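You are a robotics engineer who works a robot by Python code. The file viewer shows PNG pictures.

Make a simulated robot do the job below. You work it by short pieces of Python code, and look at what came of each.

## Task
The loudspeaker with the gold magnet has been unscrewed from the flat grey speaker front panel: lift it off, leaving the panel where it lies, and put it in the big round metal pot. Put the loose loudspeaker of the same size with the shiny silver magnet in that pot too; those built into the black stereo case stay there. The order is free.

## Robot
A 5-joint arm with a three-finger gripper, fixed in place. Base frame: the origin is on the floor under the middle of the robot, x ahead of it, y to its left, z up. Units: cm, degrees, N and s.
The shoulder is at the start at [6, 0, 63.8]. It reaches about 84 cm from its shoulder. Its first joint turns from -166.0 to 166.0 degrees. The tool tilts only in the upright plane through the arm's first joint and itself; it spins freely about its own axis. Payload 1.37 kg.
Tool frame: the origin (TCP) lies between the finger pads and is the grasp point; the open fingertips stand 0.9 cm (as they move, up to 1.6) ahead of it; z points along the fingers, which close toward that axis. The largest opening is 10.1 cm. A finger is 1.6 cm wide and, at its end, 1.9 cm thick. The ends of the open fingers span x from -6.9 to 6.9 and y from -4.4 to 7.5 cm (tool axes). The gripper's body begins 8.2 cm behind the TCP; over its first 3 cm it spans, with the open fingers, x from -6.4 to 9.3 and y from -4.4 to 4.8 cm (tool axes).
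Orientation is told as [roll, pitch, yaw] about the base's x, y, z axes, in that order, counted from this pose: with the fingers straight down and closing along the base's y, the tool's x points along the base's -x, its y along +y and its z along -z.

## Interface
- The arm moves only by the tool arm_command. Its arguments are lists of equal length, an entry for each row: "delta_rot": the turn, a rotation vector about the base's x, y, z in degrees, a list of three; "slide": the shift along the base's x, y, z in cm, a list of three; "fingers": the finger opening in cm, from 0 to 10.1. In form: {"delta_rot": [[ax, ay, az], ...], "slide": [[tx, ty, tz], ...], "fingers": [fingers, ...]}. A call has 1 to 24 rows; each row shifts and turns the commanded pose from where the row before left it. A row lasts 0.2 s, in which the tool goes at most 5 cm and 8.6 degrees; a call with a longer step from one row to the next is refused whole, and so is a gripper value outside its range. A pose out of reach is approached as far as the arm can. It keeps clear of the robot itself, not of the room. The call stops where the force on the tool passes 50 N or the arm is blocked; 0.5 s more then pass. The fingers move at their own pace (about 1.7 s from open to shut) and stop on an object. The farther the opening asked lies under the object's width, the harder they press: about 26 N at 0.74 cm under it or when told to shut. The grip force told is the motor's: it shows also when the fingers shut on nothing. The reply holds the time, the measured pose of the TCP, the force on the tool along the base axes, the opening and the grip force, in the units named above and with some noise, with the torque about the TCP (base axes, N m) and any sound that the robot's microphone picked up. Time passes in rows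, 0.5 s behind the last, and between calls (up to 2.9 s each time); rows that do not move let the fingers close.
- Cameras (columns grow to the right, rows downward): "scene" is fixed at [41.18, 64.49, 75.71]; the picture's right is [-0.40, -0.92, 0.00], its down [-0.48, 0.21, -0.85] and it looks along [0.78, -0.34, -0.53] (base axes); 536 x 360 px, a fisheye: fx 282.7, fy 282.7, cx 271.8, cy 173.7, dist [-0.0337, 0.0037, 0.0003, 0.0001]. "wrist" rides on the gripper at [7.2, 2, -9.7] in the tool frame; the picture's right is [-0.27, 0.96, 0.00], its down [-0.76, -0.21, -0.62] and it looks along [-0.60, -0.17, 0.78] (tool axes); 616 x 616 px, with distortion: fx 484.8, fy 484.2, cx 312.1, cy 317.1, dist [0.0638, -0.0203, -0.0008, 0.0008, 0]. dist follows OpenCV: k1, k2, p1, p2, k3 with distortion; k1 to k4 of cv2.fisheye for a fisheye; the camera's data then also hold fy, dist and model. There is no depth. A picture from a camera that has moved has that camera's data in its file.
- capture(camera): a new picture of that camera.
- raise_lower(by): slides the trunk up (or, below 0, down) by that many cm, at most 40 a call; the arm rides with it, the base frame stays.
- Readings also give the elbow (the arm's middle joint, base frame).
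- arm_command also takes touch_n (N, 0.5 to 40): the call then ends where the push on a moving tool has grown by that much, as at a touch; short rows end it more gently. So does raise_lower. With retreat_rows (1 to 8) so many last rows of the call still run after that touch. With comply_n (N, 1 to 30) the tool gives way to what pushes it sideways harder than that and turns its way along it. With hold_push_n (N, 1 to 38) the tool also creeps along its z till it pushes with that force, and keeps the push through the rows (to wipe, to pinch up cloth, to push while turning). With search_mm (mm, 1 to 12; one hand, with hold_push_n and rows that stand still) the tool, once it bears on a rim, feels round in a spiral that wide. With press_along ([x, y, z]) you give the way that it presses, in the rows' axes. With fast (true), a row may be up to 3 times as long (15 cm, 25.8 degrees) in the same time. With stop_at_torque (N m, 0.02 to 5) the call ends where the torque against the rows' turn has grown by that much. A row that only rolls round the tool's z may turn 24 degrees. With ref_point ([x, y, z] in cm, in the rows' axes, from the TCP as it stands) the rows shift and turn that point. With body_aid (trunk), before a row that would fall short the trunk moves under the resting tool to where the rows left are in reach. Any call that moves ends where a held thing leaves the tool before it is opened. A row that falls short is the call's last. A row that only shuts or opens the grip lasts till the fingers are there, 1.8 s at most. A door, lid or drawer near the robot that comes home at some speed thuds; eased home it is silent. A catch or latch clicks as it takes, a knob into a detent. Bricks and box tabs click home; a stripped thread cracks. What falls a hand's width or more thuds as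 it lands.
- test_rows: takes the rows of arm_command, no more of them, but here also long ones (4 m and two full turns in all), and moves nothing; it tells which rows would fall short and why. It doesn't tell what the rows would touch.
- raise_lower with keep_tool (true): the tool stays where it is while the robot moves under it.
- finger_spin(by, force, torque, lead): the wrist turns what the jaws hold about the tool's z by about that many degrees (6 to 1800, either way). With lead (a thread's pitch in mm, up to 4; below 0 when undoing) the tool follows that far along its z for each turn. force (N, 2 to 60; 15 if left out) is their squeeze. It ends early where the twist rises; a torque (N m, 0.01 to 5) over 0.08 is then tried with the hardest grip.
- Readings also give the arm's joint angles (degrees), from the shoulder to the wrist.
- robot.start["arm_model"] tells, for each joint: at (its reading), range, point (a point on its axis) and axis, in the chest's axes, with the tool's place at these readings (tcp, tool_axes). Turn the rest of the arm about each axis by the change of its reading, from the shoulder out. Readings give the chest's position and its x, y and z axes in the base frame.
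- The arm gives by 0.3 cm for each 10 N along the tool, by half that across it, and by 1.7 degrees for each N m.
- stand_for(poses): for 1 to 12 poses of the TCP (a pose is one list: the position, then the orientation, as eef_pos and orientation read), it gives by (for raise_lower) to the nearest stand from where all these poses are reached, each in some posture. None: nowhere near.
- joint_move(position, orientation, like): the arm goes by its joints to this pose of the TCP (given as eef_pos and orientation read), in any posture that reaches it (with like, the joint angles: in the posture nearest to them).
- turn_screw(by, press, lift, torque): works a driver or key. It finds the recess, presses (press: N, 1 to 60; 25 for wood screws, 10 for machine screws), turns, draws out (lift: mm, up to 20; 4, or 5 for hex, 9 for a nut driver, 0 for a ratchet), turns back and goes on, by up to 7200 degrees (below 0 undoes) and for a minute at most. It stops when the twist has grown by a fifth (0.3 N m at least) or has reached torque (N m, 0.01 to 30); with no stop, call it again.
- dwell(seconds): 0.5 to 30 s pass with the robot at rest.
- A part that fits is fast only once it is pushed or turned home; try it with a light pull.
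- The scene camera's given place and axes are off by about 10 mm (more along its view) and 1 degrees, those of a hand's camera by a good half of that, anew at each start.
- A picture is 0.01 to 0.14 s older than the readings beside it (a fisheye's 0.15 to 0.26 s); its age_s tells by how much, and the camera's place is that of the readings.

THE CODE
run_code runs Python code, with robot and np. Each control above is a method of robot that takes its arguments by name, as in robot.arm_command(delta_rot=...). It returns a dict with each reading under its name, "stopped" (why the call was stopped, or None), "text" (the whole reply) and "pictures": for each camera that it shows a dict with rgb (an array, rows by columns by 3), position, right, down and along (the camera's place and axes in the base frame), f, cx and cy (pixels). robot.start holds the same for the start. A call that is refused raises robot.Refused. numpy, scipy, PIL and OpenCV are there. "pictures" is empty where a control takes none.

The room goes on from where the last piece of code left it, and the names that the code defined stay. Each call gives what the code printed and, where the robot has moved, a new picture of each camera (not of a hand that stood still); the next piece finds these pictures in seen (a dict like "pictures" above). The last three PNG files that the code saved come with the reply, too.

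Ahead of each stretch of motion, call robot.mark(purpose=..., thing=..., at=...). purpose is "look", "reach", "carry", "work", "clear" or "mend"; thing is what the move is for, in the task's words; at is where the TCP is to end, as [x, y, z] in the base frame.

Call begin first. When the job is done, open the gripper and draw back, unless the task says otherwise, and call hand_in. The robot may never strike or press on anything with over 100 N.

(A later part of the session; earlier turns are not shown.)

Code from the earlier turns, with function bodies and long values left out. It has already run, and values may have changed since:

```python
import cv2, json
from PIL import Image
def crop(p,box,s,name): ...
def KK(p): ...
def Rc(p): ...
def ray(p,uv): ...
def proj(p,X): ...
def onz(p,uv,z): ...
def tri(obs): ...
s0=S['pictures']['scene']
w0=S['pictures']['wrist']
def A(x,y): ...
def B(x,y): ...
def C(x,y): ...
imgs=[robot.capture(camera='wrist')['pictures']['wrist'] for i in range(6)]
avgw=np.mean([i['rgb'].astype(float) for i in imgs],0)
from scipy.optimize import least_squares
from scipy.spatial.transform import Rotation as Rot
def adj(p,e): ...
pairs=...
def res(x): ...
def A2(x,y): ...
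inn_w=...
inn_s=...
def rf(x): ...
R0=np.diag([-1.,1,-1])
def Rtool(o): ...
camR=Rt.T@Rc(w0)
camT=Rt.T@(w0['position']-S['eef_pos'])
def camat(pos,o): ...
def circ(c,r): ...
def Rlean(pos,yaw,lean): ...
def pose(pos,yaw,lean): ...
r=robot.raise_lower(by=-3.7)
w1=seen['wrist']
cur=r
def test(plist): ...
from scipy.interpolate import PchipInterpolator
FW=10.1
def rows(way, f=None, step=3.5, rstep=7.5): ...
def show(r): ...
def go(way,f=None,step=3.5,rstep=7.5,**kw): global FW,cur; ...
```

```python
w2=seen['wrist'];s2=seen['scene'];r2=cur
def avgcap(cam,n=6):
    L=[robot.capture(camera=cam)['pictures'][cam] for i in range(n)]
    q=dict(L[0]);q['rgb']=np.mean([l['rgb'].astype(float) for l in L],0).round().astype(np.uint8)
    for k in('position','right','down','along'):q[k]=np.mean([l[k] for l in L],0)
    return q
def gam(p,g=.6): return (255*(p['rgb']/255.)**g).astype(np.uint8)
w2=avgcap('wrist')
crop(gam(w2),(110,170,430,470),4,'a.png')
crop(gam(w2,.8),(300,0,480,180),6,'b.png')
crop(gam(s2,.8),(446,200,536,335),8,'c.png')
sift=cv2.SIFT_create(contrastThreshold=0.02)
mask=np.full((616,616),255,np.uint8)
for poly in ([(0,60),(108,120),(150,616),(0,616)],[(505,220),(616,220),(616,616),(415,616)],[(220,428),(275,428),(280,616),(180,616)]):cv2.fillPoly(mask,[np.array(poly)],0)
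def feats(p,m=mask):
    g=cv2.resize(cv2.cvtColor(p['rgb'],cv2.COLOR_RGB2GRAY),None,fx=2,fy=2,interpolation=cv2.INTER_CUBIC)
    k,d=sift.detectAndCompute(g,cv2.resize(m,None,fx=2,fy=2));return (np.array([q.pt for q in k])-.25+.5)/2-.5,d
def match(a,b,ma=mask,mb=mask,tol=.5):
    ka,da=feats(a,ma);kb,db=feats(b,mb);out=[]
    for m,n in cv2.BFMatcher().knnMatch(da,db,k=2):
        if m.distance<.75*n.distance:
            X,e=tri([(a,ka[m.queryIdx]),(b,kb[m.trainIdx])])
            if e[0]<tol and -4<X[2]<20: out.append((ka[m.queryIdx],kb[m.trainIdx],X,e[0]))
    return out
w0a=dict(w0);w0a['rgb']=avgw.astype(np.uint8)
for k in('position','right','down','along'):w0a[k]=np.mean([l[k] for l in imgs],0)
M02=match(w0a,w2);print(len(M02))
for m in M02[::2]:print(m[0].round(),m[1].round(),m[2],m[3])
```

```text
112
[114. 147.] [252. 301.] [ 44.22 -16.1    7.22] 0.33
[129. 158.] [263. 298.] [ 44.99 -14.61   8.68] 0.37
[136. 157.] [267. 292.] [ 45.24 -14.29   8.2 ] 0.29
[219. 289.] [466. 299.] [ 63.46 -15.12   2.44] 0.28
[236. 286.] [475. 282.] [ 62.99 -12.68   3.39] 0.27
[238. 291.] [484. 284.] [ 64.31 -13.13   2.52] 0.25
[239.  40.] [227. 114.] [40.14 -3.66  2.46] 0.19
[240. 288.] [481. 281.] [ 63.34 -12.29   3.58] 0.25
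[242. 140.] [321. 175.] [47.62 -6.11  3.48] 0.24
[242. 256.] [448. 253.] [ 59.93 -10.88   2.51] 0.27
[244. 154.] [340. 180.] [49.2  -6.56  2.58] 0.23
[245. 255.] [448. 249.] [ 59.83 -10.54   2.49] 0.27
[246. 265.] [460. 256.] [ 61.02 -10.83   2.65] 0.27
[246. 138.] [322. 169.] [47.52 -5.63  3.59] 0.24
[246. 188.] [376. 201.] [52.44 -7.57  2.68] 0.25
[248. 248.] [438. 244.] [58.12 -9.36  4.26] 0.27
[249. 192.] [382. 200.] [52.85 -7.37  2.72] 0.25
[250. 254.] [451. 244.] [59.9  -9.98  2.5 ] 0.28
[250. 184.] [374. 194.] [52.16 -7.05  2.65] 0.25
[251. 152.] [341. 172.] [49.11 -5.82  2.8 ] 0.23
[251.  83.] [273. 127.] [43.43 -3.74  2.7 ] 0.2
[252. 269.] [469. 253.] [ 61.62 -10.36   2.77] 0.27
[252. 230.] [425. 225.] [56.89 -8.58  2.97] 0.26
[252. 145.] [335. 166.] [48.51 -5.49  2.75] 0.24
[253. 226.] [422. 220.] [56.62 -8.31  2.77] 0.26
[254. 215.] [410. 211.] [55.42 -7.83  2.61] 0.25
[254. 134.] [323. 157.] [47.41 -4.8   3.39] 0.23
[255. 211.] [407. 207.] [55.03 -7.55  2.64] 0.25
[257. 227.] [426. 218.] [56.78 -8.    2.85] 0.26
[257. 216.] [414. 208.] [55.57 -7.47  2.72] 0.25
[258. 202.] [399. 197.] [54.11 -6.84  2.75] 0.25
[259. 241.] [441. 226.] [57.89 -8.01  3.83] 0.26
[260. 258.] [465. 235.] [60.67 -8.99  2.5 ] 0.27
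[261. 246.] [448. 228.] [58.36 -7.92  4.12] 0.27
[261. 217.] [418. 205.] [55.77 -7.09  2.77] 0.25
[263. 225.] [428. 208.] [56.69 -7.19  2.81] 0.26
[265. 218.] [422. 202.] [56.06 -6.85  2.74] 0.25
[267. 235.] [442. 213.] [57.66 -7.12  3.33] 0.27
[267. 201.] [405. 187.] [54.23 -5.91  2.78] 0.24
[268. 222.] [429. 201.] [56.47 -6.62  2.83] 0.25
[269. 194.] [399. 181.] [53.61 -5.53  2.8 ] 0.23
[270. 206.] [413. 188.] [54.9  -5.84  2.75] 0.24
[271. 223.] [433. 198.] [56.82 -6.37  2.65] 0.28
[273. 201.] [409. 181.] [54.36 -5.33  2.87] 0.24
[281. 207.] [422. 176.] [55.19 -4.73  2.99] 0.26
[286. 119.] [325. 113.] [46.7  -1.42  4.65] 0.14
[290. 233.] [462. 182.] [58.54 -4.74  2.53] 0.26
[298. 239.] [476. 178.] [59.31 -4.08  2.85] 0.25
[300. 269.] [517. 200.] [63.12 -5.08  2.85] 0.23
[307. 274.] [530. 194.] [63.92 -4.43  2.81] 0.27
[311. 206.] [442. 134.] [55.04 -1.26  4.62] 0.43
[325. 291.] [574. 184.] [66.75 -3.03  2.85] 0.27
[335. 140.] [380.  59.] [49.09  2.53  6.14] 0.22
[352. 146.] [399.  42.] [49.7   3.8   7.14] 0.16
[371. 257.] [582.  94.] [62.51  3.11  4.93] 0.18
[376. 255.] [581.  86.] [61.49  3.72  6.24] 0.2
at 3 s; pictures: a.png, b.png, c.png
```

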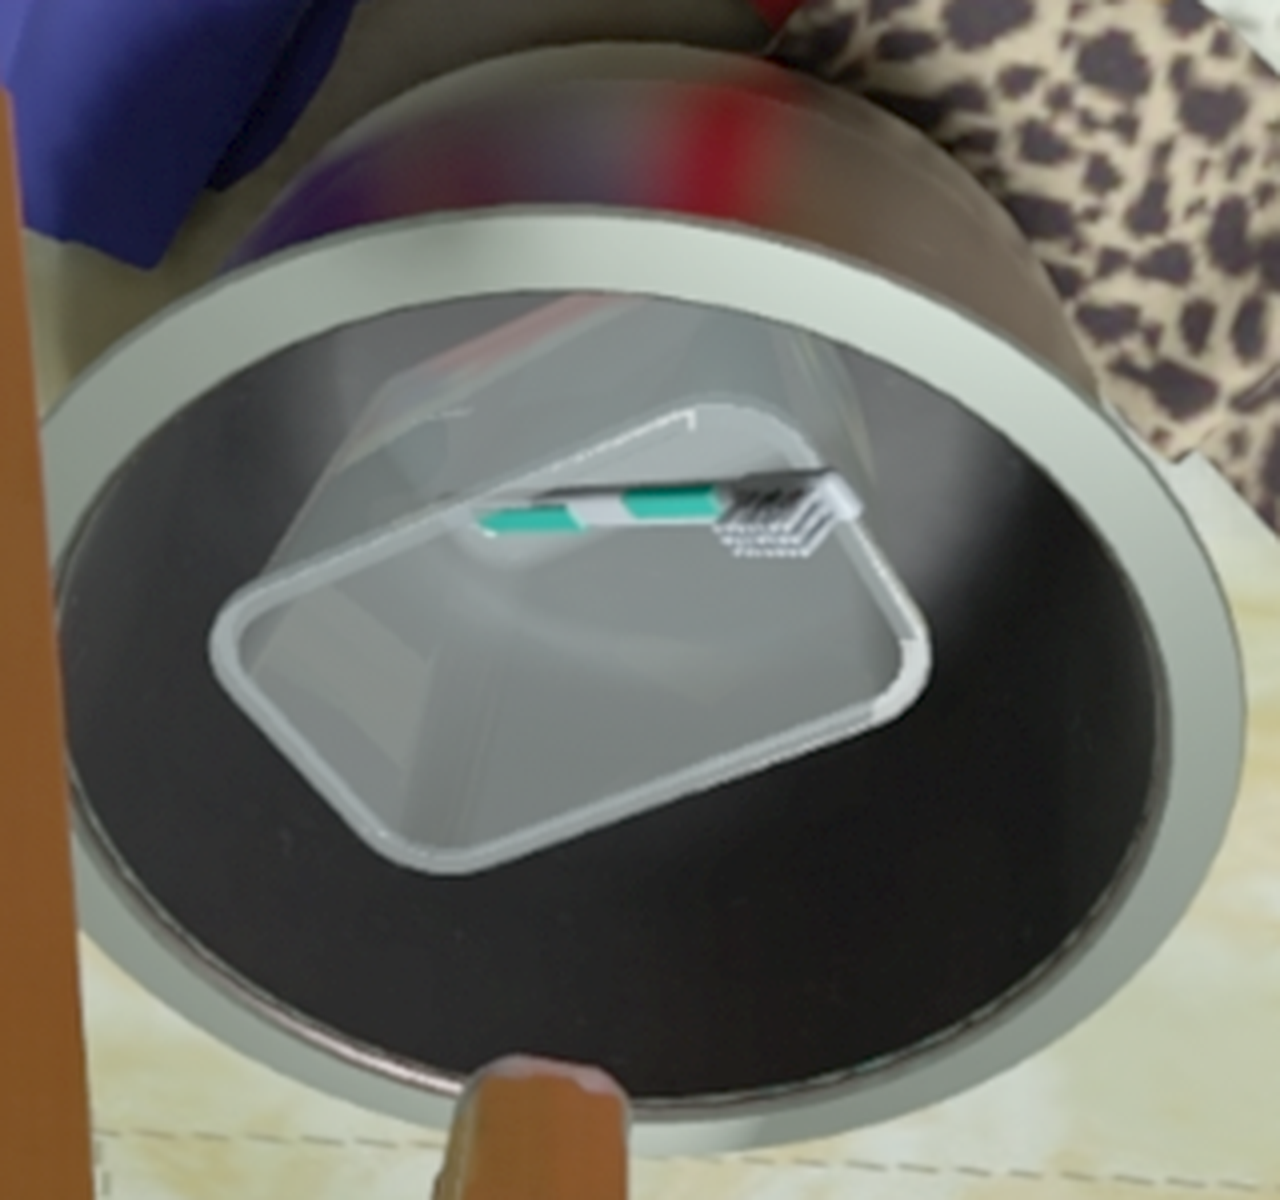

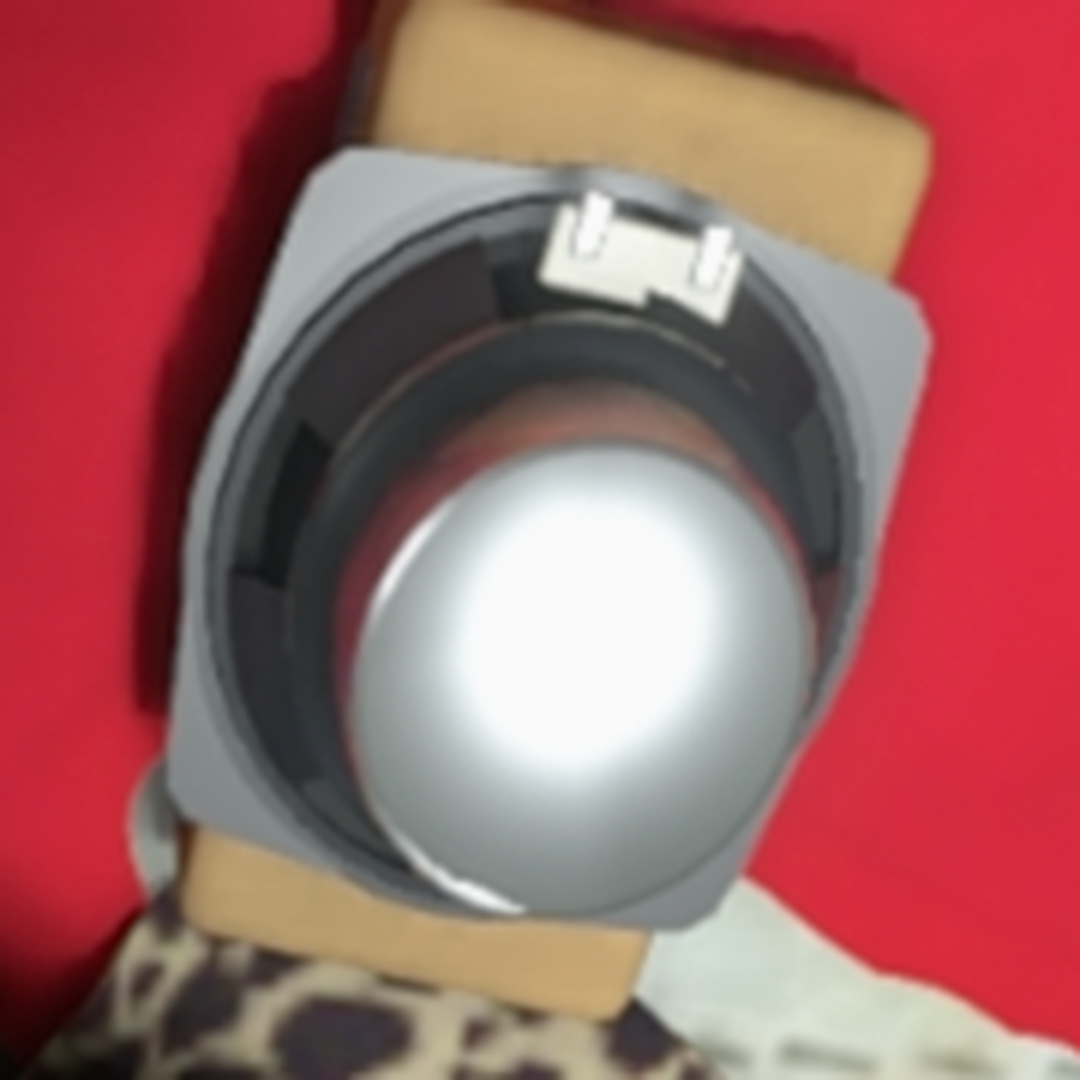

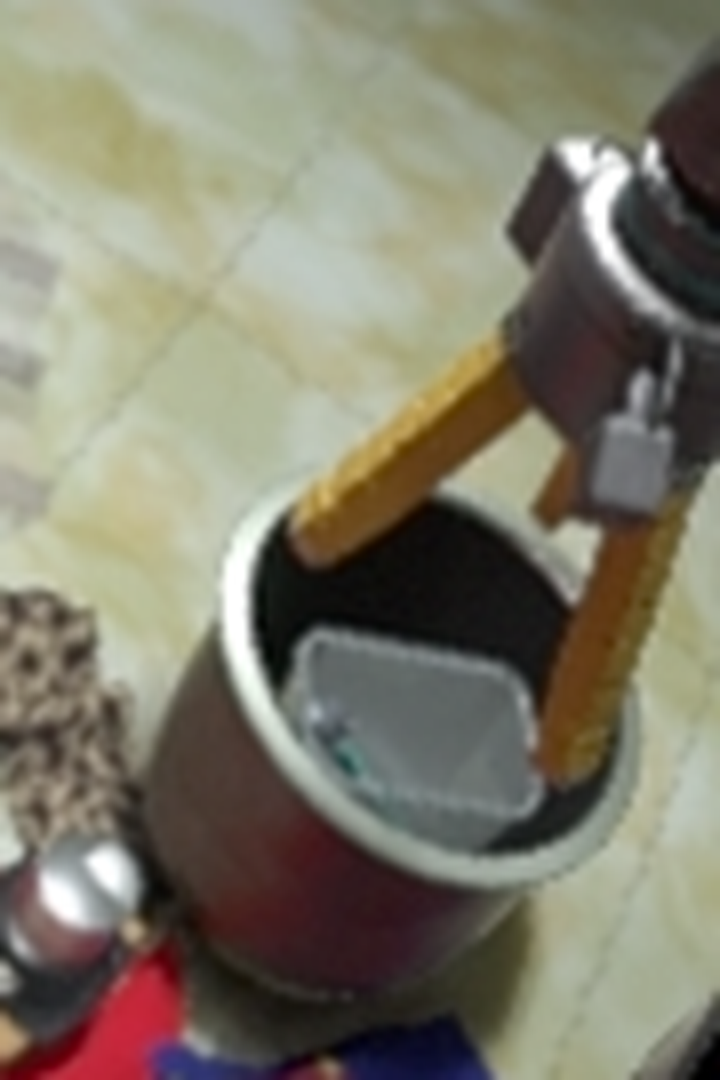

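```python
def D(x,y): return (110+x/4-.5,170+y/4-.5)
def E(x,y): return (300+x/6-.5,y/6-.5)
views={'s':s0,'w0':w0a,'w1':w1,'w2':w2}
tracks=[]
def addM(na,nb,M,nmax=50):
    idx=np.linspace(0,len(M)-1,min(nmax,len(M))).astype(int)
    for i in idx: tracks.append(('m',[(na,M[i][0],.4),(nb,M[i][1],.4)],None))
addM('w0','w2',M02,70);addM('w1','w2',match(w1,w2),50);addM('w0','w1',match(w0a,w1),50)
for n,a,b,z in pairs:
    if n!='leo':tracks.append((n,[('s',a,.8),('w0',b,1)],z))
tracks.append(('leo',[('s',A(500,266),1.5),('w0',C(778,900),1.5)],.3))
tracks+= [('silver',[('s',A(605,483),.8),('w0',B(285,498),1),('w2',E(584,678),1)],None),
 ('f1',[('w0',B(103,325),1),('w2',E(160,815),1)],None),('f2',[('w0',B(390,240),1),('w2',E(325,135),1)],None),('f3',[('w0',B(450,525),1),('w2',E(945,305),1)],None),('f4',[('w0',B(178,595),1),('w2',E(708,945),1)],None),
 ('brush',[('s',A2(430,485),1),('w0',C(548,610),1),('w2',D(846,497),1)],None),('green',[('w0',C(468,537),1),('w2',D(718,502),1)],None),('green2',[('w0',C(352,442),1),('w2',D(575,518),1)],None)]
from scipy.sparse import lil_matrix
def BA(views,tracks,verbose=True):
    names=[k for k in views if k!='s'];nv=12+6*len(names)
    def cams(x):
        c={'s':adj(views['s'],x[:6])}
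        for i,k in enumerate(names):c[k]=adj(views[k],x[6:12]+x[12+6*i:18+6*i])
        return c
    ob={k:[(i,uv,s) for i,t in enumerate(tracks) for kk,uv,s in t[1] if kk==k] for k in views}
    ob={k:(np.array([a[0] for a in v]),np.array([a[1] for a in v]),np.array([a[2] for a in v])) for k,v in ob.items() if v}
    zi=np.array([i for i,t in enumerate(tracks) if t[2] is not None]);zz=np.array([tracks[i][2] for i in zi])
    sig=np.r_[[.6,.6,1.1,.6,.6,.6],[.35,.35,.55,.35,.35,.35],[.06,.06,.06,.1,.1,.1]*len(names)]
    def f(x):
        c=cams(x);X=x[nv:].reshape(-1,3);r=[x[:nv]/sig,(X[zi,2]-zz)/.25]
        for k,(ii,uv,s) in ob.items():
            e=((proj(c[k],X[ii]).reshape(-1,2)-uv)/s[:,None]).ravel();r.append(np.sign(e)*np.sqrt(4*np.log1p(e*e/4)))
        return np.concatenate(r)
    x0=np.r_[np.zeros(nv),np.concatenate([tri([(views[k],uv) for k,uv,s in t[1]])[0] for t in tracks])]
    o=least_squares(f,x0,method='lm',max_nfev=30000)
    cov=np.linalg.pinv(o.jac.T@o.jac);sd=np.sqrt(np.diag(cov))
    X=o.x[nv:].reshape(-1,3)
    if verbose:
        print(o.cost,o.x[:nv].reshape(-1,6).round(2),sd[:12].round(2))
        for i,t in enumerate(tracks):
            if t[0]!='m':print(t[0],X[i].round(2),sd[nv+3*i:nv+3*i+3].round(2))
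    return cams(o.x),X,o.x
cc,X,xx=BA(views,tracks);print(np.percentile(X[:120,2],[5,25,50]))
```

```text
99.55736706916271 [[-0.15 -0.35  1.23  0.82 -0.63  0.19]
 [ 0.58 -0.33 -0.73 -0.27 -0.02 -0.16]
 [-0.05 -0.03  0.05 -0.01 -0.02  0.01]
 [ 0.05  0.01 -0.06  0.01 -0.02  0.09]
 [ 0.02  0.01  0.   -0.03  0.04 -0.12]] [0.52 0.53 0.73 0.39 0.36 0.38 0.13 0.22 0.29 0.19 0.23 0.26]
gold [55.44 15.46  5.69] [0.24 0.2  0.39]
pc1 [50.07  9.04  1.07] [0.21 0.17 0.47]
pc2 [59.19  8.12  1.19] [0.28 0.19 0.46]
pc3 [60.89 24.06  1.29] [0.28 0.25 0.4 ]
screwdr tip [68.62 -9.14  0.45] [0.32 0.26 0.23]
12V [69.4   4.34  9.64] [0.37 0.22 0.41]
tw [55.54 21.78  1.08] [0.25 0.23 0.41]
led [59.19 25.72  0.28] [0.25 0.25 0.23]
paper [63.51 13.85  0.63] [0.3  0.22 0.43]
leo [ 67.91 -11.53   0.34] [0.37 0.3  0.24]
silver [51.16  0.99  7.44] [0.17 0.15 0.43]
f1 [47.58 -2.48  3.58] [0.16 0.18 0.61]
f2 [47.68  4.42  2.95] [0.16 0.14 0.65]
f3 [54.52  4.4   3.46] [0.28 0.16 0.79]
f4 [54.69 -2.76  2.96] [0.27 0.22 0.72]
brush [ 49.16 -11.01  10.93] [0.16 0.22 0.43]
green [ 47.16 -13.03   9.01] [0.16 0.24 0.48]
green2 [ 44.57 -16.35   5.94] [0.16 0.28 0.52]
[0.45500404 0.68955992 0.84303444]
at 3 s; pictures: none, as the robot has not moved
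```

```python
inn_2=[D(*q) for q in [(60,610),(150,440),(330,320),(520,288),(750,308),(960,400),(1110,550),(1170,720),(1140,890),(1000,1035),(800,1100),(400,1080),(200,960),(100,850)]]
out_2=[D(*q) for q in [(45,410),(220,272),(480,203),(750,222),(1000,325),(1170,470),(1247,710),(1190,930),(1000,1095),(750,1155),(400,1120),(200,1025),(85,930)]]
out_0=[C(*q) for q in [(0,110),(130,87),(300,117),(480,205),(620,345),(700,510),(715,660),(670,800),(560,893),(400,930)]]
def fitc(obs,x0):
    f=lambda x:np.concatenate([np.linalg.norm(onz(p,u,x[2])[:,:2]-x[:2],axis=1)-x[3] for p,u in obs])
    o=least_squares(f,x0);return o.x.round(2),o.fun.std().round(3)
print(fitc([(cc['w0'],inn_w),(cc['w2'],inn_2),(cc['s'],inn_s)],[46,-17,13,10]))
print(fitc([(cc['w0'],inn_w),(cc['w2'],inn_2)],[46,-17,13,10]))
print(fitc([(cc['w0'],out_0),(cc['w2'],out_2)],[46,-17,13,10]))
tub2=[D(*q) for q in [(208,655),(235,595),(400,520),(600,437),(720,397),(790,425),(870,540),(930,650),(900,715),(700,790),(470,872),(400,866),(300,775),(225,700)]]
tub0=[C(*q) for q in [(350,675),(440,717),(485,695),(520,635),(556,560),(540,505),(500,478),(350,382),(200,290)]]
tubs=[A2(*q) for q in [(440,366),(560,385),(690,408),(730,460),(750,580),(720,630),(620,618),(405,410)]]
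def sdf(P,x):
    c,s=np.cos(x[3]),np.sin(x[3]);q=np.abs((P[:,:2]-x[:2])@np.array([[c,-s],[s,c]]))-x[4:6]+x[6]
    return np.linalg.norm(np.maximum(q,0),axis=1)+np.minimum(q.max(1),0)-x[6]
o=least_squares(lambda x:np.concatenate([w*sdf(onz(p,u,x[2]),x) for p,u,w in [(cc['w2'],tub2,1),(cc['w0'],tub0,1),(cc['s'],tubs,.3)]]),[45,-17,10,.75,6.3,4.2,1.2]);tub=o.x;print(tub.round(2),np.degrees(tub[3]),o.fun.round(2))
def ortho(p,z,c,h,n=700,g=.6):
    xs=np.linspace(c[0]+h,c[0]-h,n);ys=np.linspace(c[1]+h,c[1]-h,n);Xg,Yg=np.meshgrid(xs,ys,indexing='ij')
    uv=proj(p,np.c_[Xg.ravel(),Yg.ravel(),np.full(n*n,z)]).reshape(n,n,2).astype(np.float32)
    im=cv2.remap(gam(p,g),uv[...,0],uv[...,1],cv2.INTER_CUBIC)
    for v in range(int(np.ceil(c[0]-h)),int(c[0]+h)+1):
        if v%2==0:
            i=int((c[0]+h-v)/(2*h)*(n-1));cv2.putText(im,str(v),(0,i+4),0,.4,(0,255,0))
            for u in range(int(np.ceil(c[1]-h)),int(c[1]+h)+1):
                if u%2==0:
                    j=int((c[1]+h-u)/(2*h)*(n-1));cv2.circle(im,(j,i),1,(0,255,0),-1);cv2.putText(im,str(u),(j-12,n-4),0,.4,(0,255,0))
    return im
Image.fromarray(np.hstack([ortho(cc[k],tub[2],(46,-17),13) for k in('w0','w2')])).save('a.png')
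Image.fromarray(np.hstack([ortho(cc[k],.5,(46,-17),13) for k in('w0','w2')])).save('b.png')
```

```text
(array([ 46.17, -16.68,  13.1 ,  10.17]), np.float64(0.195))
(array([ 46.25, -17.18,  12.63,  10.44]), np.float64(0.126))
(array([ 46.15, -16.89,  12.88,  11.8 ]), np.float64(0.162))
[ 44.95 -16.9    9.88   0.69   6.66   4.28   1.98] 39.70918640354491 [-0.07  0.08  0.14  0.07  0.09 -0.03 -0.03 -0.05  0.04 -0.01 -0.04 -0.01
 -0.02  0.06 -0.11  0.05  0.01  0.03 -0.04 -0.04 -0.14 -0.06 -0.09  0.06
  0.11  0.17  0.02  0.04  0.02  0.06  0.11]
at 3 s; pictures: a.png, b.png
```

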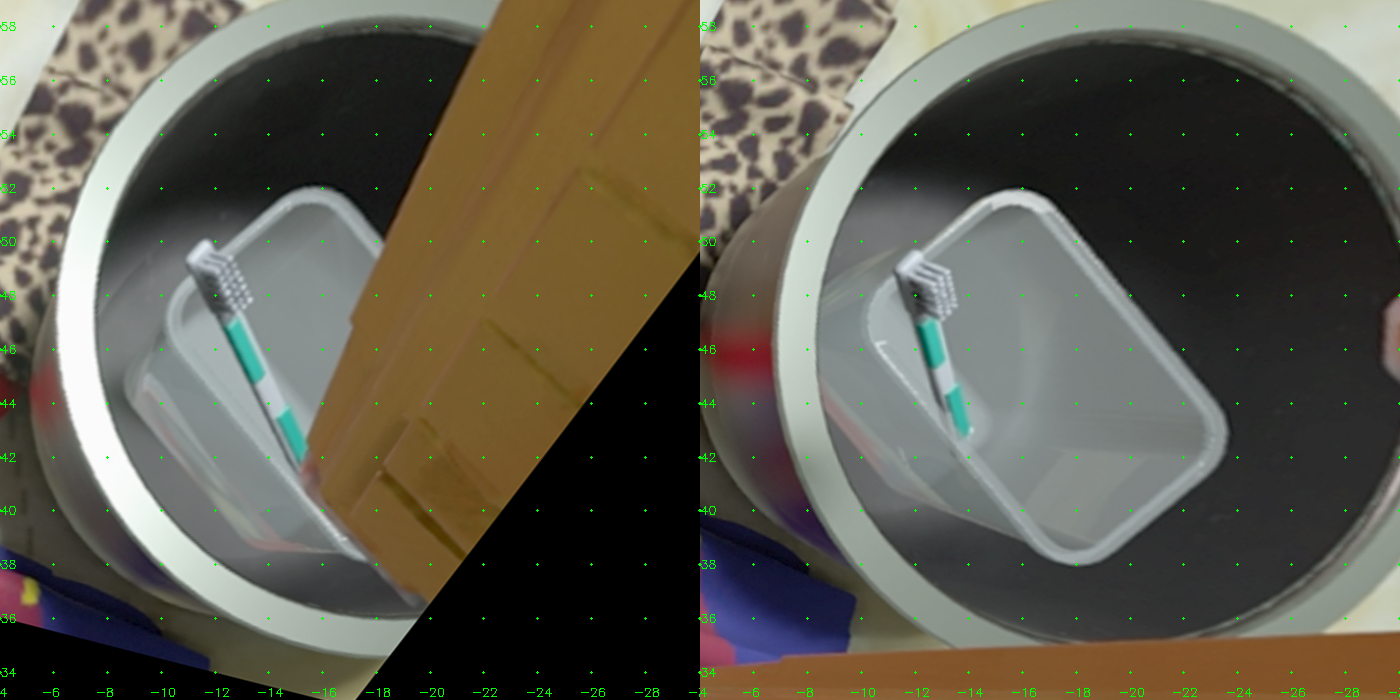

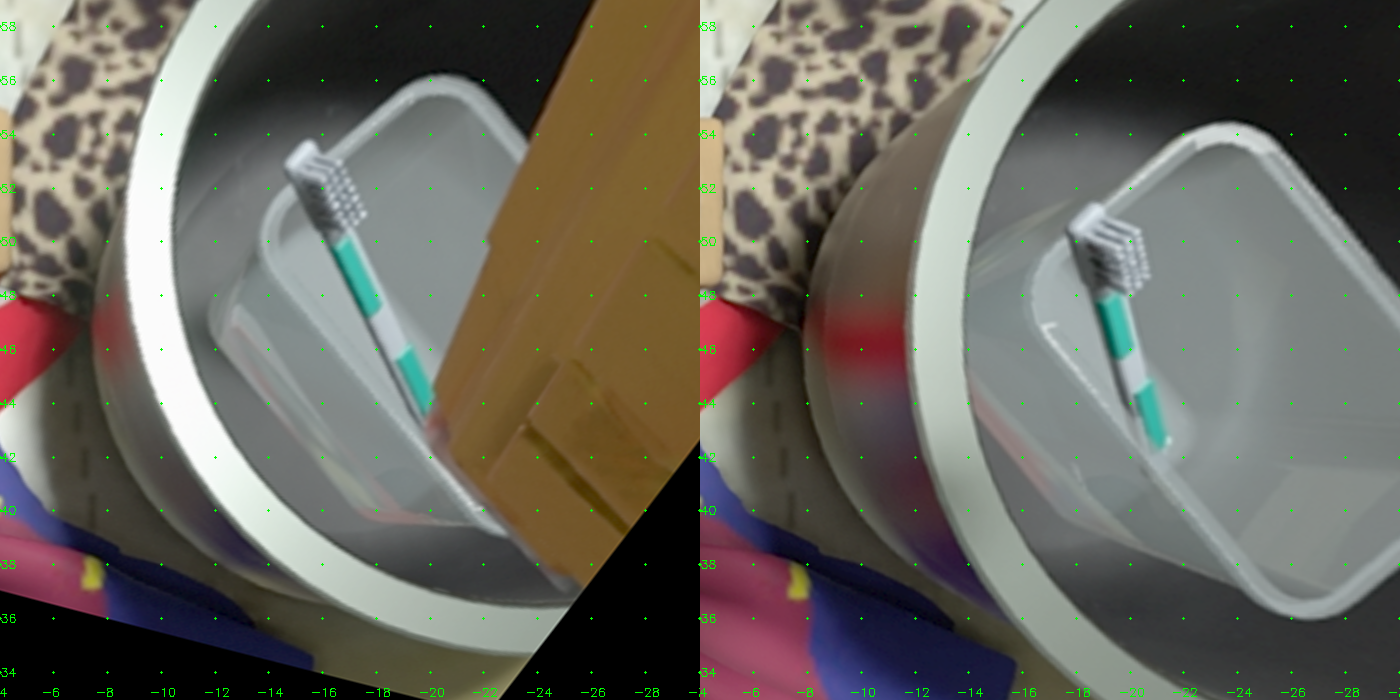

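```python
robot.mark(purpose='reach',thing='loudspeaker with the shiny silver magnet',at=[51.15,1.0,6.8])
go([([50.2,1.1,19],-60.5,0),([51.15,1.0,12],-60,0)],f=7.0,step=3)
```

```text
{'stopped': None, 'eef_pos': [51.03, 1.14, 11.75], 'orientation': [-0.1, 0.1, -59.9], 'ft_force': [-0.3, -0.4, 0.4], 'torque': [-0.02, -0.05, 0.0], 'width': 6.85, 'finger_force': 2.3, 'joint angles': [-1.4, 85.5, 0.0, 77.3, 0.0, 17.3, 61.4]} []
at 5 s; pictures: scene, wrist
```

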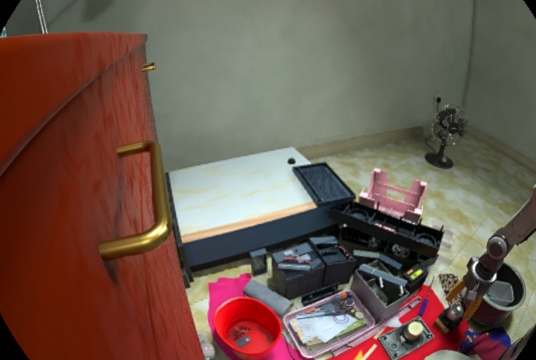

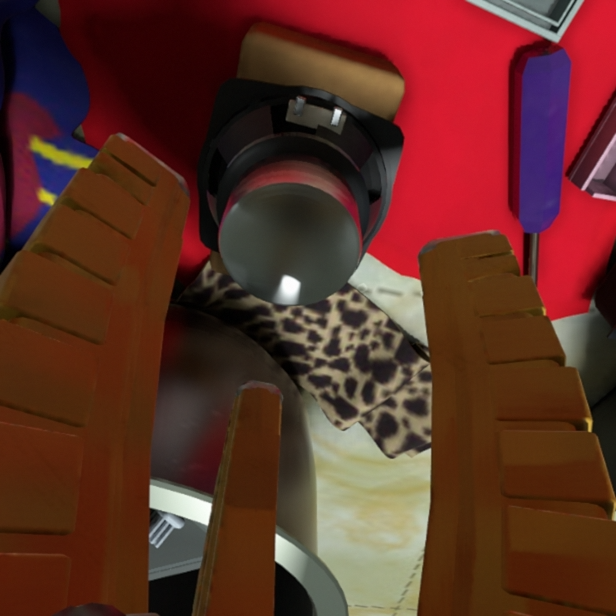

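```python
w3=avgcap('wrist');s3=avgcap('scene');r3=cur
crop(gam(w3,.55),(180,50,420,320),4,'a.png')
crop(gam(s3,.7),(420,230,536,345),9,'b.png')
```

```text
at 5 s; pictures: a.png, b.png
```

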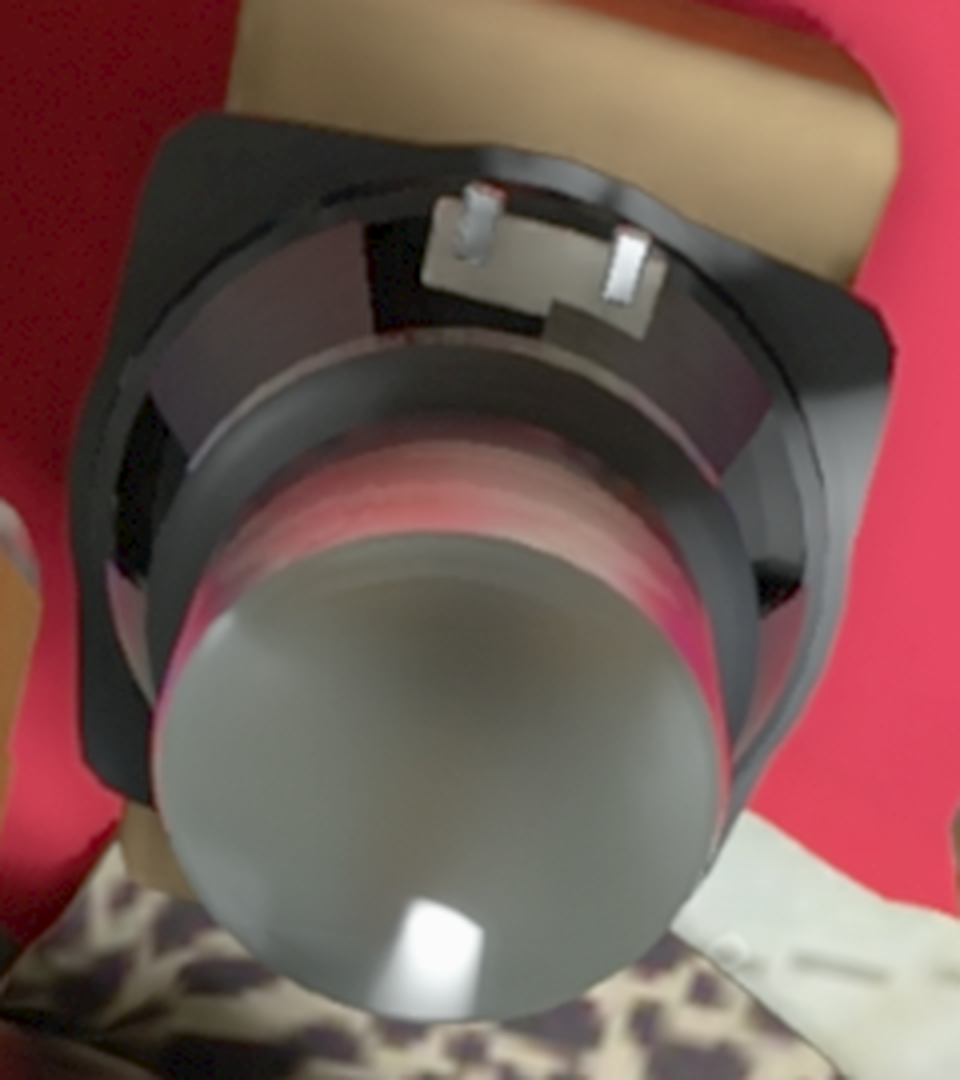

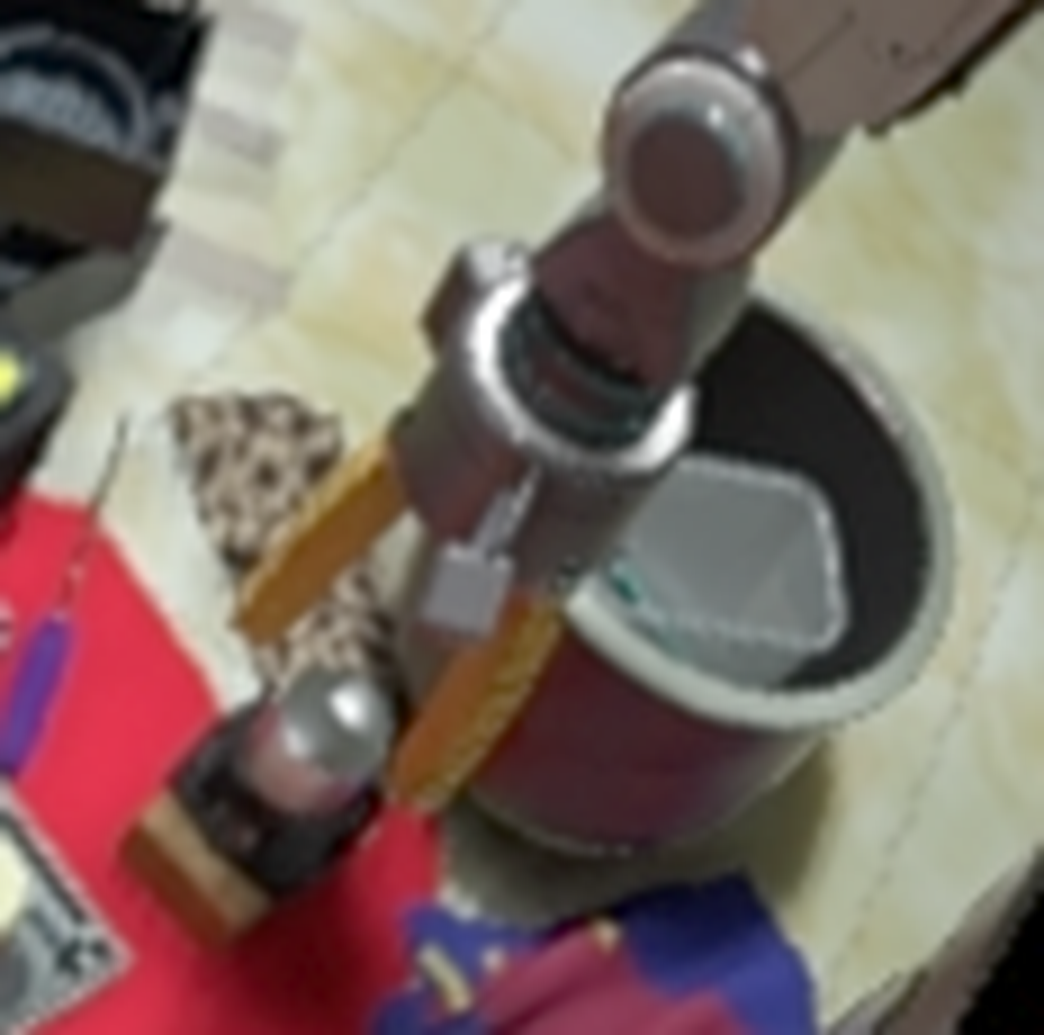

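```python
def F(x,y): return (180+x/4-.5,50+y/4-.5)
m3=np.full((616,616),255,np.uint8)
for poly in ([(0,260),(115,125),(195,180),(160,616),(0,616)],[(412,240),(510,222),(616,430),(616,616),(415,616)],[(235,375),(290,375),(280,616),(185,616)]):cv2.fillPoly(m3,[np.array(poly)],0)
views['w3']=w3
M23=match(w2,w3,mask,m3);M03=match(w0a,w3,mask,m3);print(len(M23),len(M03))
tracks=[t for i,t in enumerate(tracks) if t[0]!='m' or i%2==0]
addM('w2','w3',M23,30);addM('w0','w3',M03,25)
for t in tracks:
    if t[0]=='f2':t[1].append(('w3',F(168,103),1.2))
    if t[0]=='f3':t[1].append(('w3',F(905,312),1.2))
    if t[0]=='f1':t[1].append(('w3',F(82,782),1.2))
tracks+=[('tab1',[('w2',E(600,193),.7),('w3',F(486,184),.7)],None),('tab2',[('w2',E(720,228),.7),('w3',F(632,229),.7)],None)]
cc,X,xx=BA(views,tracks)
top3=[F(*q) for q in [(157,760),(200,635),(300,556),(430,531),(570,560),(680,655),(722,790),(680,915),(570,1000),(440,1022),(300,985),(195,885)]]
top2=[E(*q) for q in [(352,700),(385,575),(480,480),(610,445),(730,485),(805,600),(805,730),(740,840),(560,912),(420,860)]]
top0=[B(*q) for q in [(183,500),(215,430),(280,402),(350,425),(388,495),(360,568),(285,600),(212,570)]]
print(fitc([(cc['w3'],top3),(cc['w2'],top2),(cc['w0'],top0)],[51,1,7,2.3]))
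bot3=[F(*q) for q in [(205,580),(290,470),(380,425),(470,415),(570,445),(660,520),(708,620)]]
fl3=[F(*q) for q in [(147,620),(185,485),(280,385),(440,348),(600,385),(720,490),(758,610)]]
c,_=fitc([(cc['w3'],top3),(cc['w2'],top2),(cc['w0'],top0)],[51,1,7,2.3])
for u in (bot3,fl3):
    o=least_squares(lambda x:np.linalg.norm(onz(cc['w3'],u,x[0])[:,:2]-c[:2],axis=1)-x[1],[5,2.3]);print(o.x,o.fun.round(2))
print(fitc([(cc['w0'],inn_w),(cc['w2'],inn_2)],[46,-17,13,10]),fitc([(cc['w0'],out_0),(cc['w2'],out_2),(cc['w3'],[(152,478),(210,495),(280,530),(320,565),(347,610)])],[46,-17,13,10]))
o=least_squares(lambda x:np.concatenate([w*sdf(onz(p,u,x[2]),x) for p,u,w in [(cc['w2'],tub2,1),(cc['w0'],tub0,1),(cc['s'],tubs,.3)]]),tub);tub=o.x;print(tub.round(2))
print(cur['eef_pos'],onz(cc['w3'],[(185,188),(421,253),(261,383)],11.75-1.35).round(2))
```

```text
90 39
103.05484700526004 [[-0.16 -0.29  1.23  0.74 -0.67  0.15]
 [ 0.67 -0.19 -0.78  0.   -0.05 -0.27]
 [-0.04 -0.01  0.04 -0.   -0.02  0.02]
 [ 0.05 -0.01 -0.05  0.03 -0.01  0.09]
 [-0.02 -0.02  0.01 -0.01  0.03 -0.19]
 [ 0.03  0.04 -0.   -0.01 -0.    0.07]] [0.52 0.53 0.73 0.39 0.36 0.38 0.12 0.22 0.26 0.17 0.22 0.26]
gold [55.35 15.54  5.65] [0.23 0.18 0.39]
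pc1 [49.97  9.11  1.01] [0.2  0.16 0.47]
pc2 [59.1   8.2   1.12] [0.27 0.18 0.46]
pc3 [60.76 24.16  1.25] [0.27 0.24 0.4 ]
screwdr tip [68.5  -9.05  0.43] [0.31 0.24 0.23]
12V [69.33  4.43  9.58] [0.36 0.21 0.41]
tw [55.42 21.87  1.05] [0.24 0.21 0.41]
led [59.05 25.8   0.27] [0.24 0.23 0.23]
paper [63.39 13.94  0.56] [0.29 0.2  0.43]
leo [ 67.78 -11.44   0.33] [0.36 0.29 0.24]
silver [51.15  1.04  7.3 ] [0.15 0.14 0.42]
f1 [47.59 -2.51  3.16] [0.1  0.14 0.36]
f2 [47.57  4.49  3.28] [0.1  0.13 0.38]
f3 [54.4   4.51  3.4 ] [0.15 0.14 0.47]
f4 [54.76 -2.77  2.56] [0.24 0.21 0.69]
brush [ 49.18 -11.04  10.76] [0.14 0.21 0.41]
green [ 47.17 -13.1    8.79] [0.14 0.23 0.46]
green2 [ 44.57 -16.48   5.63] [0.14 0.26 0.49]
tab1 [50.35  4.83  4.38] [0.11 0.14 0.42]
tab2 [51.64  4.81  4.38] [0.12 0.14 0.46]
(array([51.02,  1.06,  7.91,  2.3 ]), np.float64(0.035))
[5.64353453 2.34570404] [ 0.01 -0.03 -0.    0.02  0.   -0.01  0.01]
[5.33266869 2.82734327] [-0.    0.    0.04 -0.02 -0.01  0.02 -0.02]
(array([ 46.27, -17.23,  12.47,  10.47]), np.float64(0.119)) (array([ 46.09, -16.72,  12.97,  11.72]), np.float64(0.147))
[ 44.96 -16.99   9.67   0.69   6.71   4.29   1.99]
[51.03, 1.14, 11.75] [[47.86  3.52 10.4 ]
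 [54.22  3.33 10.4 ]
 [51.01 -2.78 10.4 ]]
at 5 s; pictures: none, as the robot has not moved
```

```python
go([([51.05,1.05,7.35],-60,0)],step=1.6)
def grip(f,n=1):
    global cur,FW
    cur=robot.arm_command(delta_rot=[[0,0,0]]*n,slide=[[0,0,0]]*n,fingers=[f]*n);FW=f;show(cur)
if cur['stopped'] is None and abs(cur['ft_force'][2])<4: grip(3.6,2)
```

```text
{'stopped': None, 'eef_pos': [51.15, 1.03, 7.34], 'orientation': [-0.1, 0.1, -59.9], 'ft_force': [-0.1, -0.2, 0.2], 'torque': [0.03, 0.01, -0.01], 'width': 6.85, 'finger_force': 2.8, 'joint angles': [-1.3, 93.3, 0.0, 68.4, 0.0, 18.3, 61.2]} []
{'stopped': None, 'eef_pos': [51.12, 0.97, 7.43], 'orientation': [0.2, -0.1, -60.0], 'ft_force': [-0.3, 0.1, 0.8], 'torque': [-0.02, 0.02, 0.01], 'width': 3.95, 'finger_force': 21.6, 'joint angles': [-1.3, 93.0, 0.0, 69.0, 0.0, 17.7, 61.3]} []
at 8 s; pictures: scene, wrist
```

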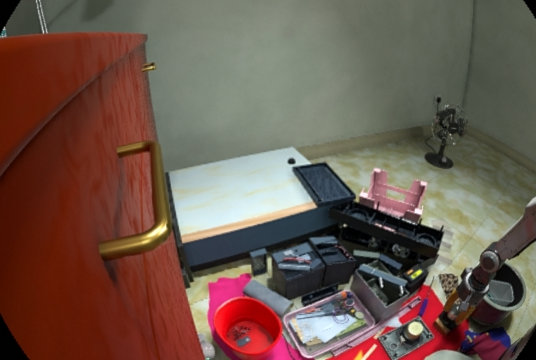

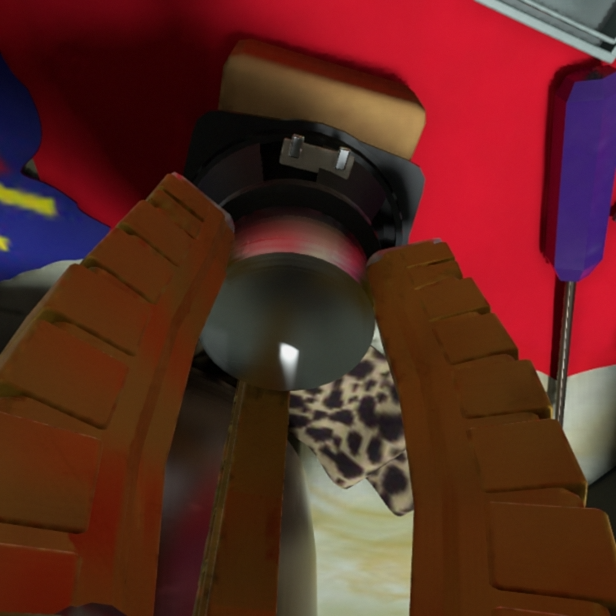

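```python
w4=avgcap('wrist');r4=cur;he=xx[6:12].copy()
crop(gam(w4,.55),(0,0,616,616),2,'a.png')
tc=dict(w0);tc['position']=camT;tc['right'],tc['down'],tc['along']=camR.T;tc=adj(tc,he)
def onplane(p,uv,n,d):
    r=np.atleast_2d(ray(p,uv));n=np.array(n,float);return p['position']+r*((d-n@p['position'])/(r@n))[:,None]
print(onplane(tc,[(440,240),(458,265),(482,283),(515,345),(546,385),(583,460),(612,515)],[1,0,0],.8).round(2))
print(onplane(tc,[(367,265),(385,350),(410,470),(413,600)],[1,0,0],-.8).round(2))
c4=adj(w4,he)
print(onz(c4,[(198,106),(428,170)],3.25).round(2),onz(c4,[(298,137),(346,149)],4.38).round(2))
```

```text
[[ 0.8   4.34  0.69]
 [ 0.8   4.5  -0.56]
 [ 0.8   4.82 -1.42]
 [ 0.8   4.87 -3.46]
 [ 0.8   5.03 -4.5 ]
 [ 0.8   5.   -5.95]
 [ 0.8   5.   -6.76]]
[[-0.8   2.34  2.8 ]
 [-0.8   2.45 -1.21]
 [-0.8   2.53 -4.65]
 [-0.8   2.22 -6.9 ]]
[[47.62  4.54  3.25]
 [54.51  4.5   3.25]] [[50.43  4.82  4.38]
 [51.76  4.85  4.38]]
at 8 s; pictures: a.png
```

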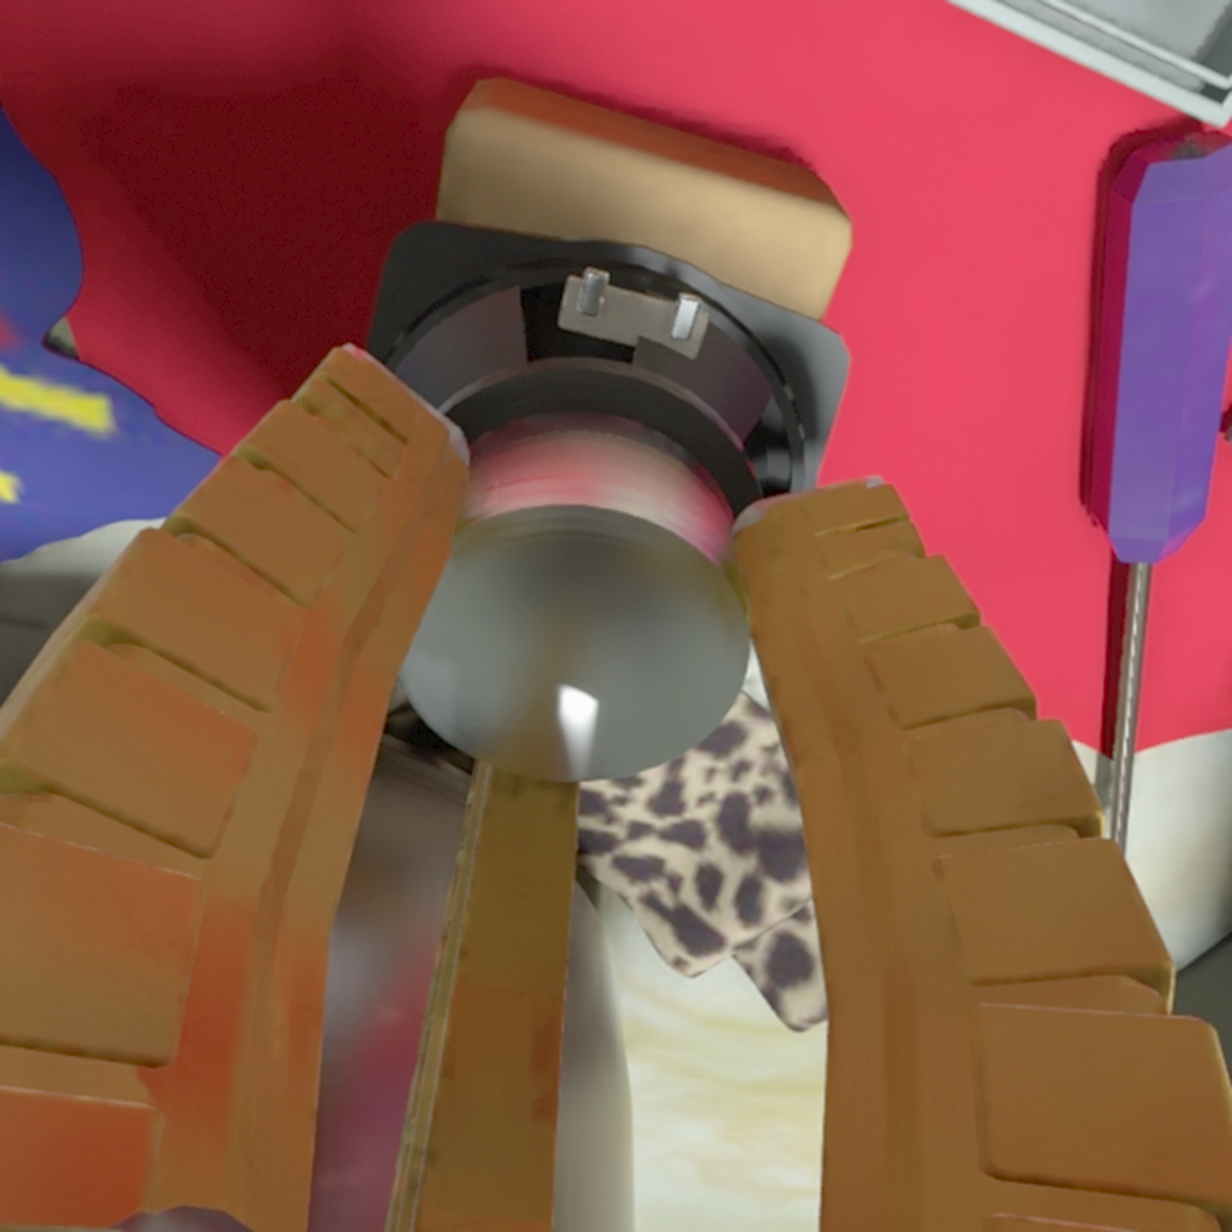

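```python
PC=np.array([46.15,-16.85]);PR=10.15;PZ=13.0
ta=tub[3];U=np.array([np.cos(ta),np.sin(ta),0]);V=np.array([np.sin(ta),-np.cos(ta),0])
def uvz(P): P=np.atleast_2d(P)-np.r_[PC,0];return np.c_[P@U,P@V,P[:,2]].squeeze()
def xyz(u,v,z): return np.r_[PC,z]+u*U+v*V
def frame_pts(c,ang):
    a=np.radians(np.arange(0,360,3));r=np.minimum(np.maximum(3.5/np.maximum(abs(np.cos(a)),abs(np.sin(a))),3.62),4.7)
    return np.c_[c[0]+r*np.cos(a+np.radians(ang)),c[1]+r*np.sin(a+np.radians(ang)),np.full(len(a),c[2])]
def totool(P,r): return (np.array(P)-r['eef_pos'])@Rtool(r['orientation'])
FR=totool(frame_pts([51.08,1.03,3.08],0),r4);TAB=totool([[50.3,4.85,4.3],[51.9,4.85,4.3]],r4)
def fing(op=0):
    P=[]
    for a in np.radians([90,210,330]):
        for z in np.linspace(1.55,-8.2,14):
            r=np.interp(-z,[-1.55,1.4,4.5,8.2],[4.2,4.75,4.9,4.8])+op*(z+9)/9
            for s in(-.8,.8):P.append([r*np.cos(a)-s*np.sin(a),r*np.sin(a)+s*np.cos(a),z])
    return np.array(P)
def world(P,pos,yaw,l): return np.array(pos)+P@(Rlean(pos,yaw,l).as_matrix()@R0).T
def potclear(P):
    r=np.linalg.norm(P[:,:2]-PC,axis=1);dz=P[:,2]-PZ;dr=PR-r
    return np.where((dz>0)&(dr>0),np.hypot(dz,dr),np.maximum(dz,dr)).min()
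def report(u,v,z,yaw,l):
    pos=xyz(u,v,z);f=world(FR,pos,yaw,l);g=world(fing(),pos,yaw,l);q=uvz(f);gq=uvz(g)
    print((u,v,z,yaw,l),'pot',round(potclear(f),2),round(potclear(g),2),'inner',q[[16,30,44]].round(1).tolist(),'tab',uvz(world(TAB,pos,yaw,l)).mean(0).round(1),'tips',gq[[0,57]].round(1).tolist())
print('tub',uvz(np.r_[tub[:3]]),tub[4:])
for l in (20,25,30,35,40):
  for yaw in(-20,):
    for u in (0,):
        q=uvz(world(FR,xyz(0,4,15),yaw,l));dv=3.8-q[:,1].min();dz=9.2-q[:,2].min();du=u-q[[75,105],0].mean()
        report(round(du,2),round(4+dv,2),round(15+dz,2),yaw,l)
```

```text
tub [-1.00575235 -0.65950831  9.67367958] [6.70569988 4.29376838 1.98716928]
(np.float64(-0.51), np.float64(5.95), np.float64(14.84), -20, 20) pot -0.96 1.59 inner [[3.2, 3.9, 10.0], [0.1, 3.8, 9.6], [-3.0, 4.0, 9.2]] tab [-0.   3.2 10.7] tips [[3.0, 3.7, 12.9], [-3.5, 3.9, 12.1]]
(np.float64(-0.62), np.float64(5.53), np.float64(15.06), -20, 25) pot -0.8 2.15 inner [[3.3, 3.8, 10.3], [0.2, 3.8, 9.7], [-2.9, 4.1, 9.2]] tab [ 0.   3.2 10.7] tips [[2.9, 3.4, 13.1], [-3.5, 3.7, 12.0]]
(np.float64(-0.71), np.float64(5.16), np.float64(15.24), -20, 30) pot -0.59 2.69 inner [[3.4, 3.8, 10.5], [0.3, 3.9, 9.8], [-2.8, 4.2, 9.2]] tab [ 0.1  3.1 10.7] tips [[2.9, 3.2, 13.3], [-3.4, 3.6, 12.0]]
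(np.float64(-0.79), np.float64(4.79), np.float64(15.38), -20, 35) pot -0.35 3.23 inner [[3.4, 3.8, 10.7], [0.4, 4.0, 9.9], [-2.7, 4.3, 9.2]] tab [ 0.2  3.1 10.8] tips [[2.9, 3.0, 13.4], [-3.4, 3.5, 11.9]]
(np.float64(-0.85), np.float64(4.42), np.float64(15.46), -20, 40) pot 0.03 3.74 inner [[3.6, 3.8, 10.8], [0.5, 4.0, 9.9], [-2.5, 4.4, 9.2]] tab [ 0.3  3.1 10.8] tips [[2.9, 2.8, 13.5], [-3.3, 3.4, 11.8]]
at 8 s; pictures: none, as the robot has not moved
```

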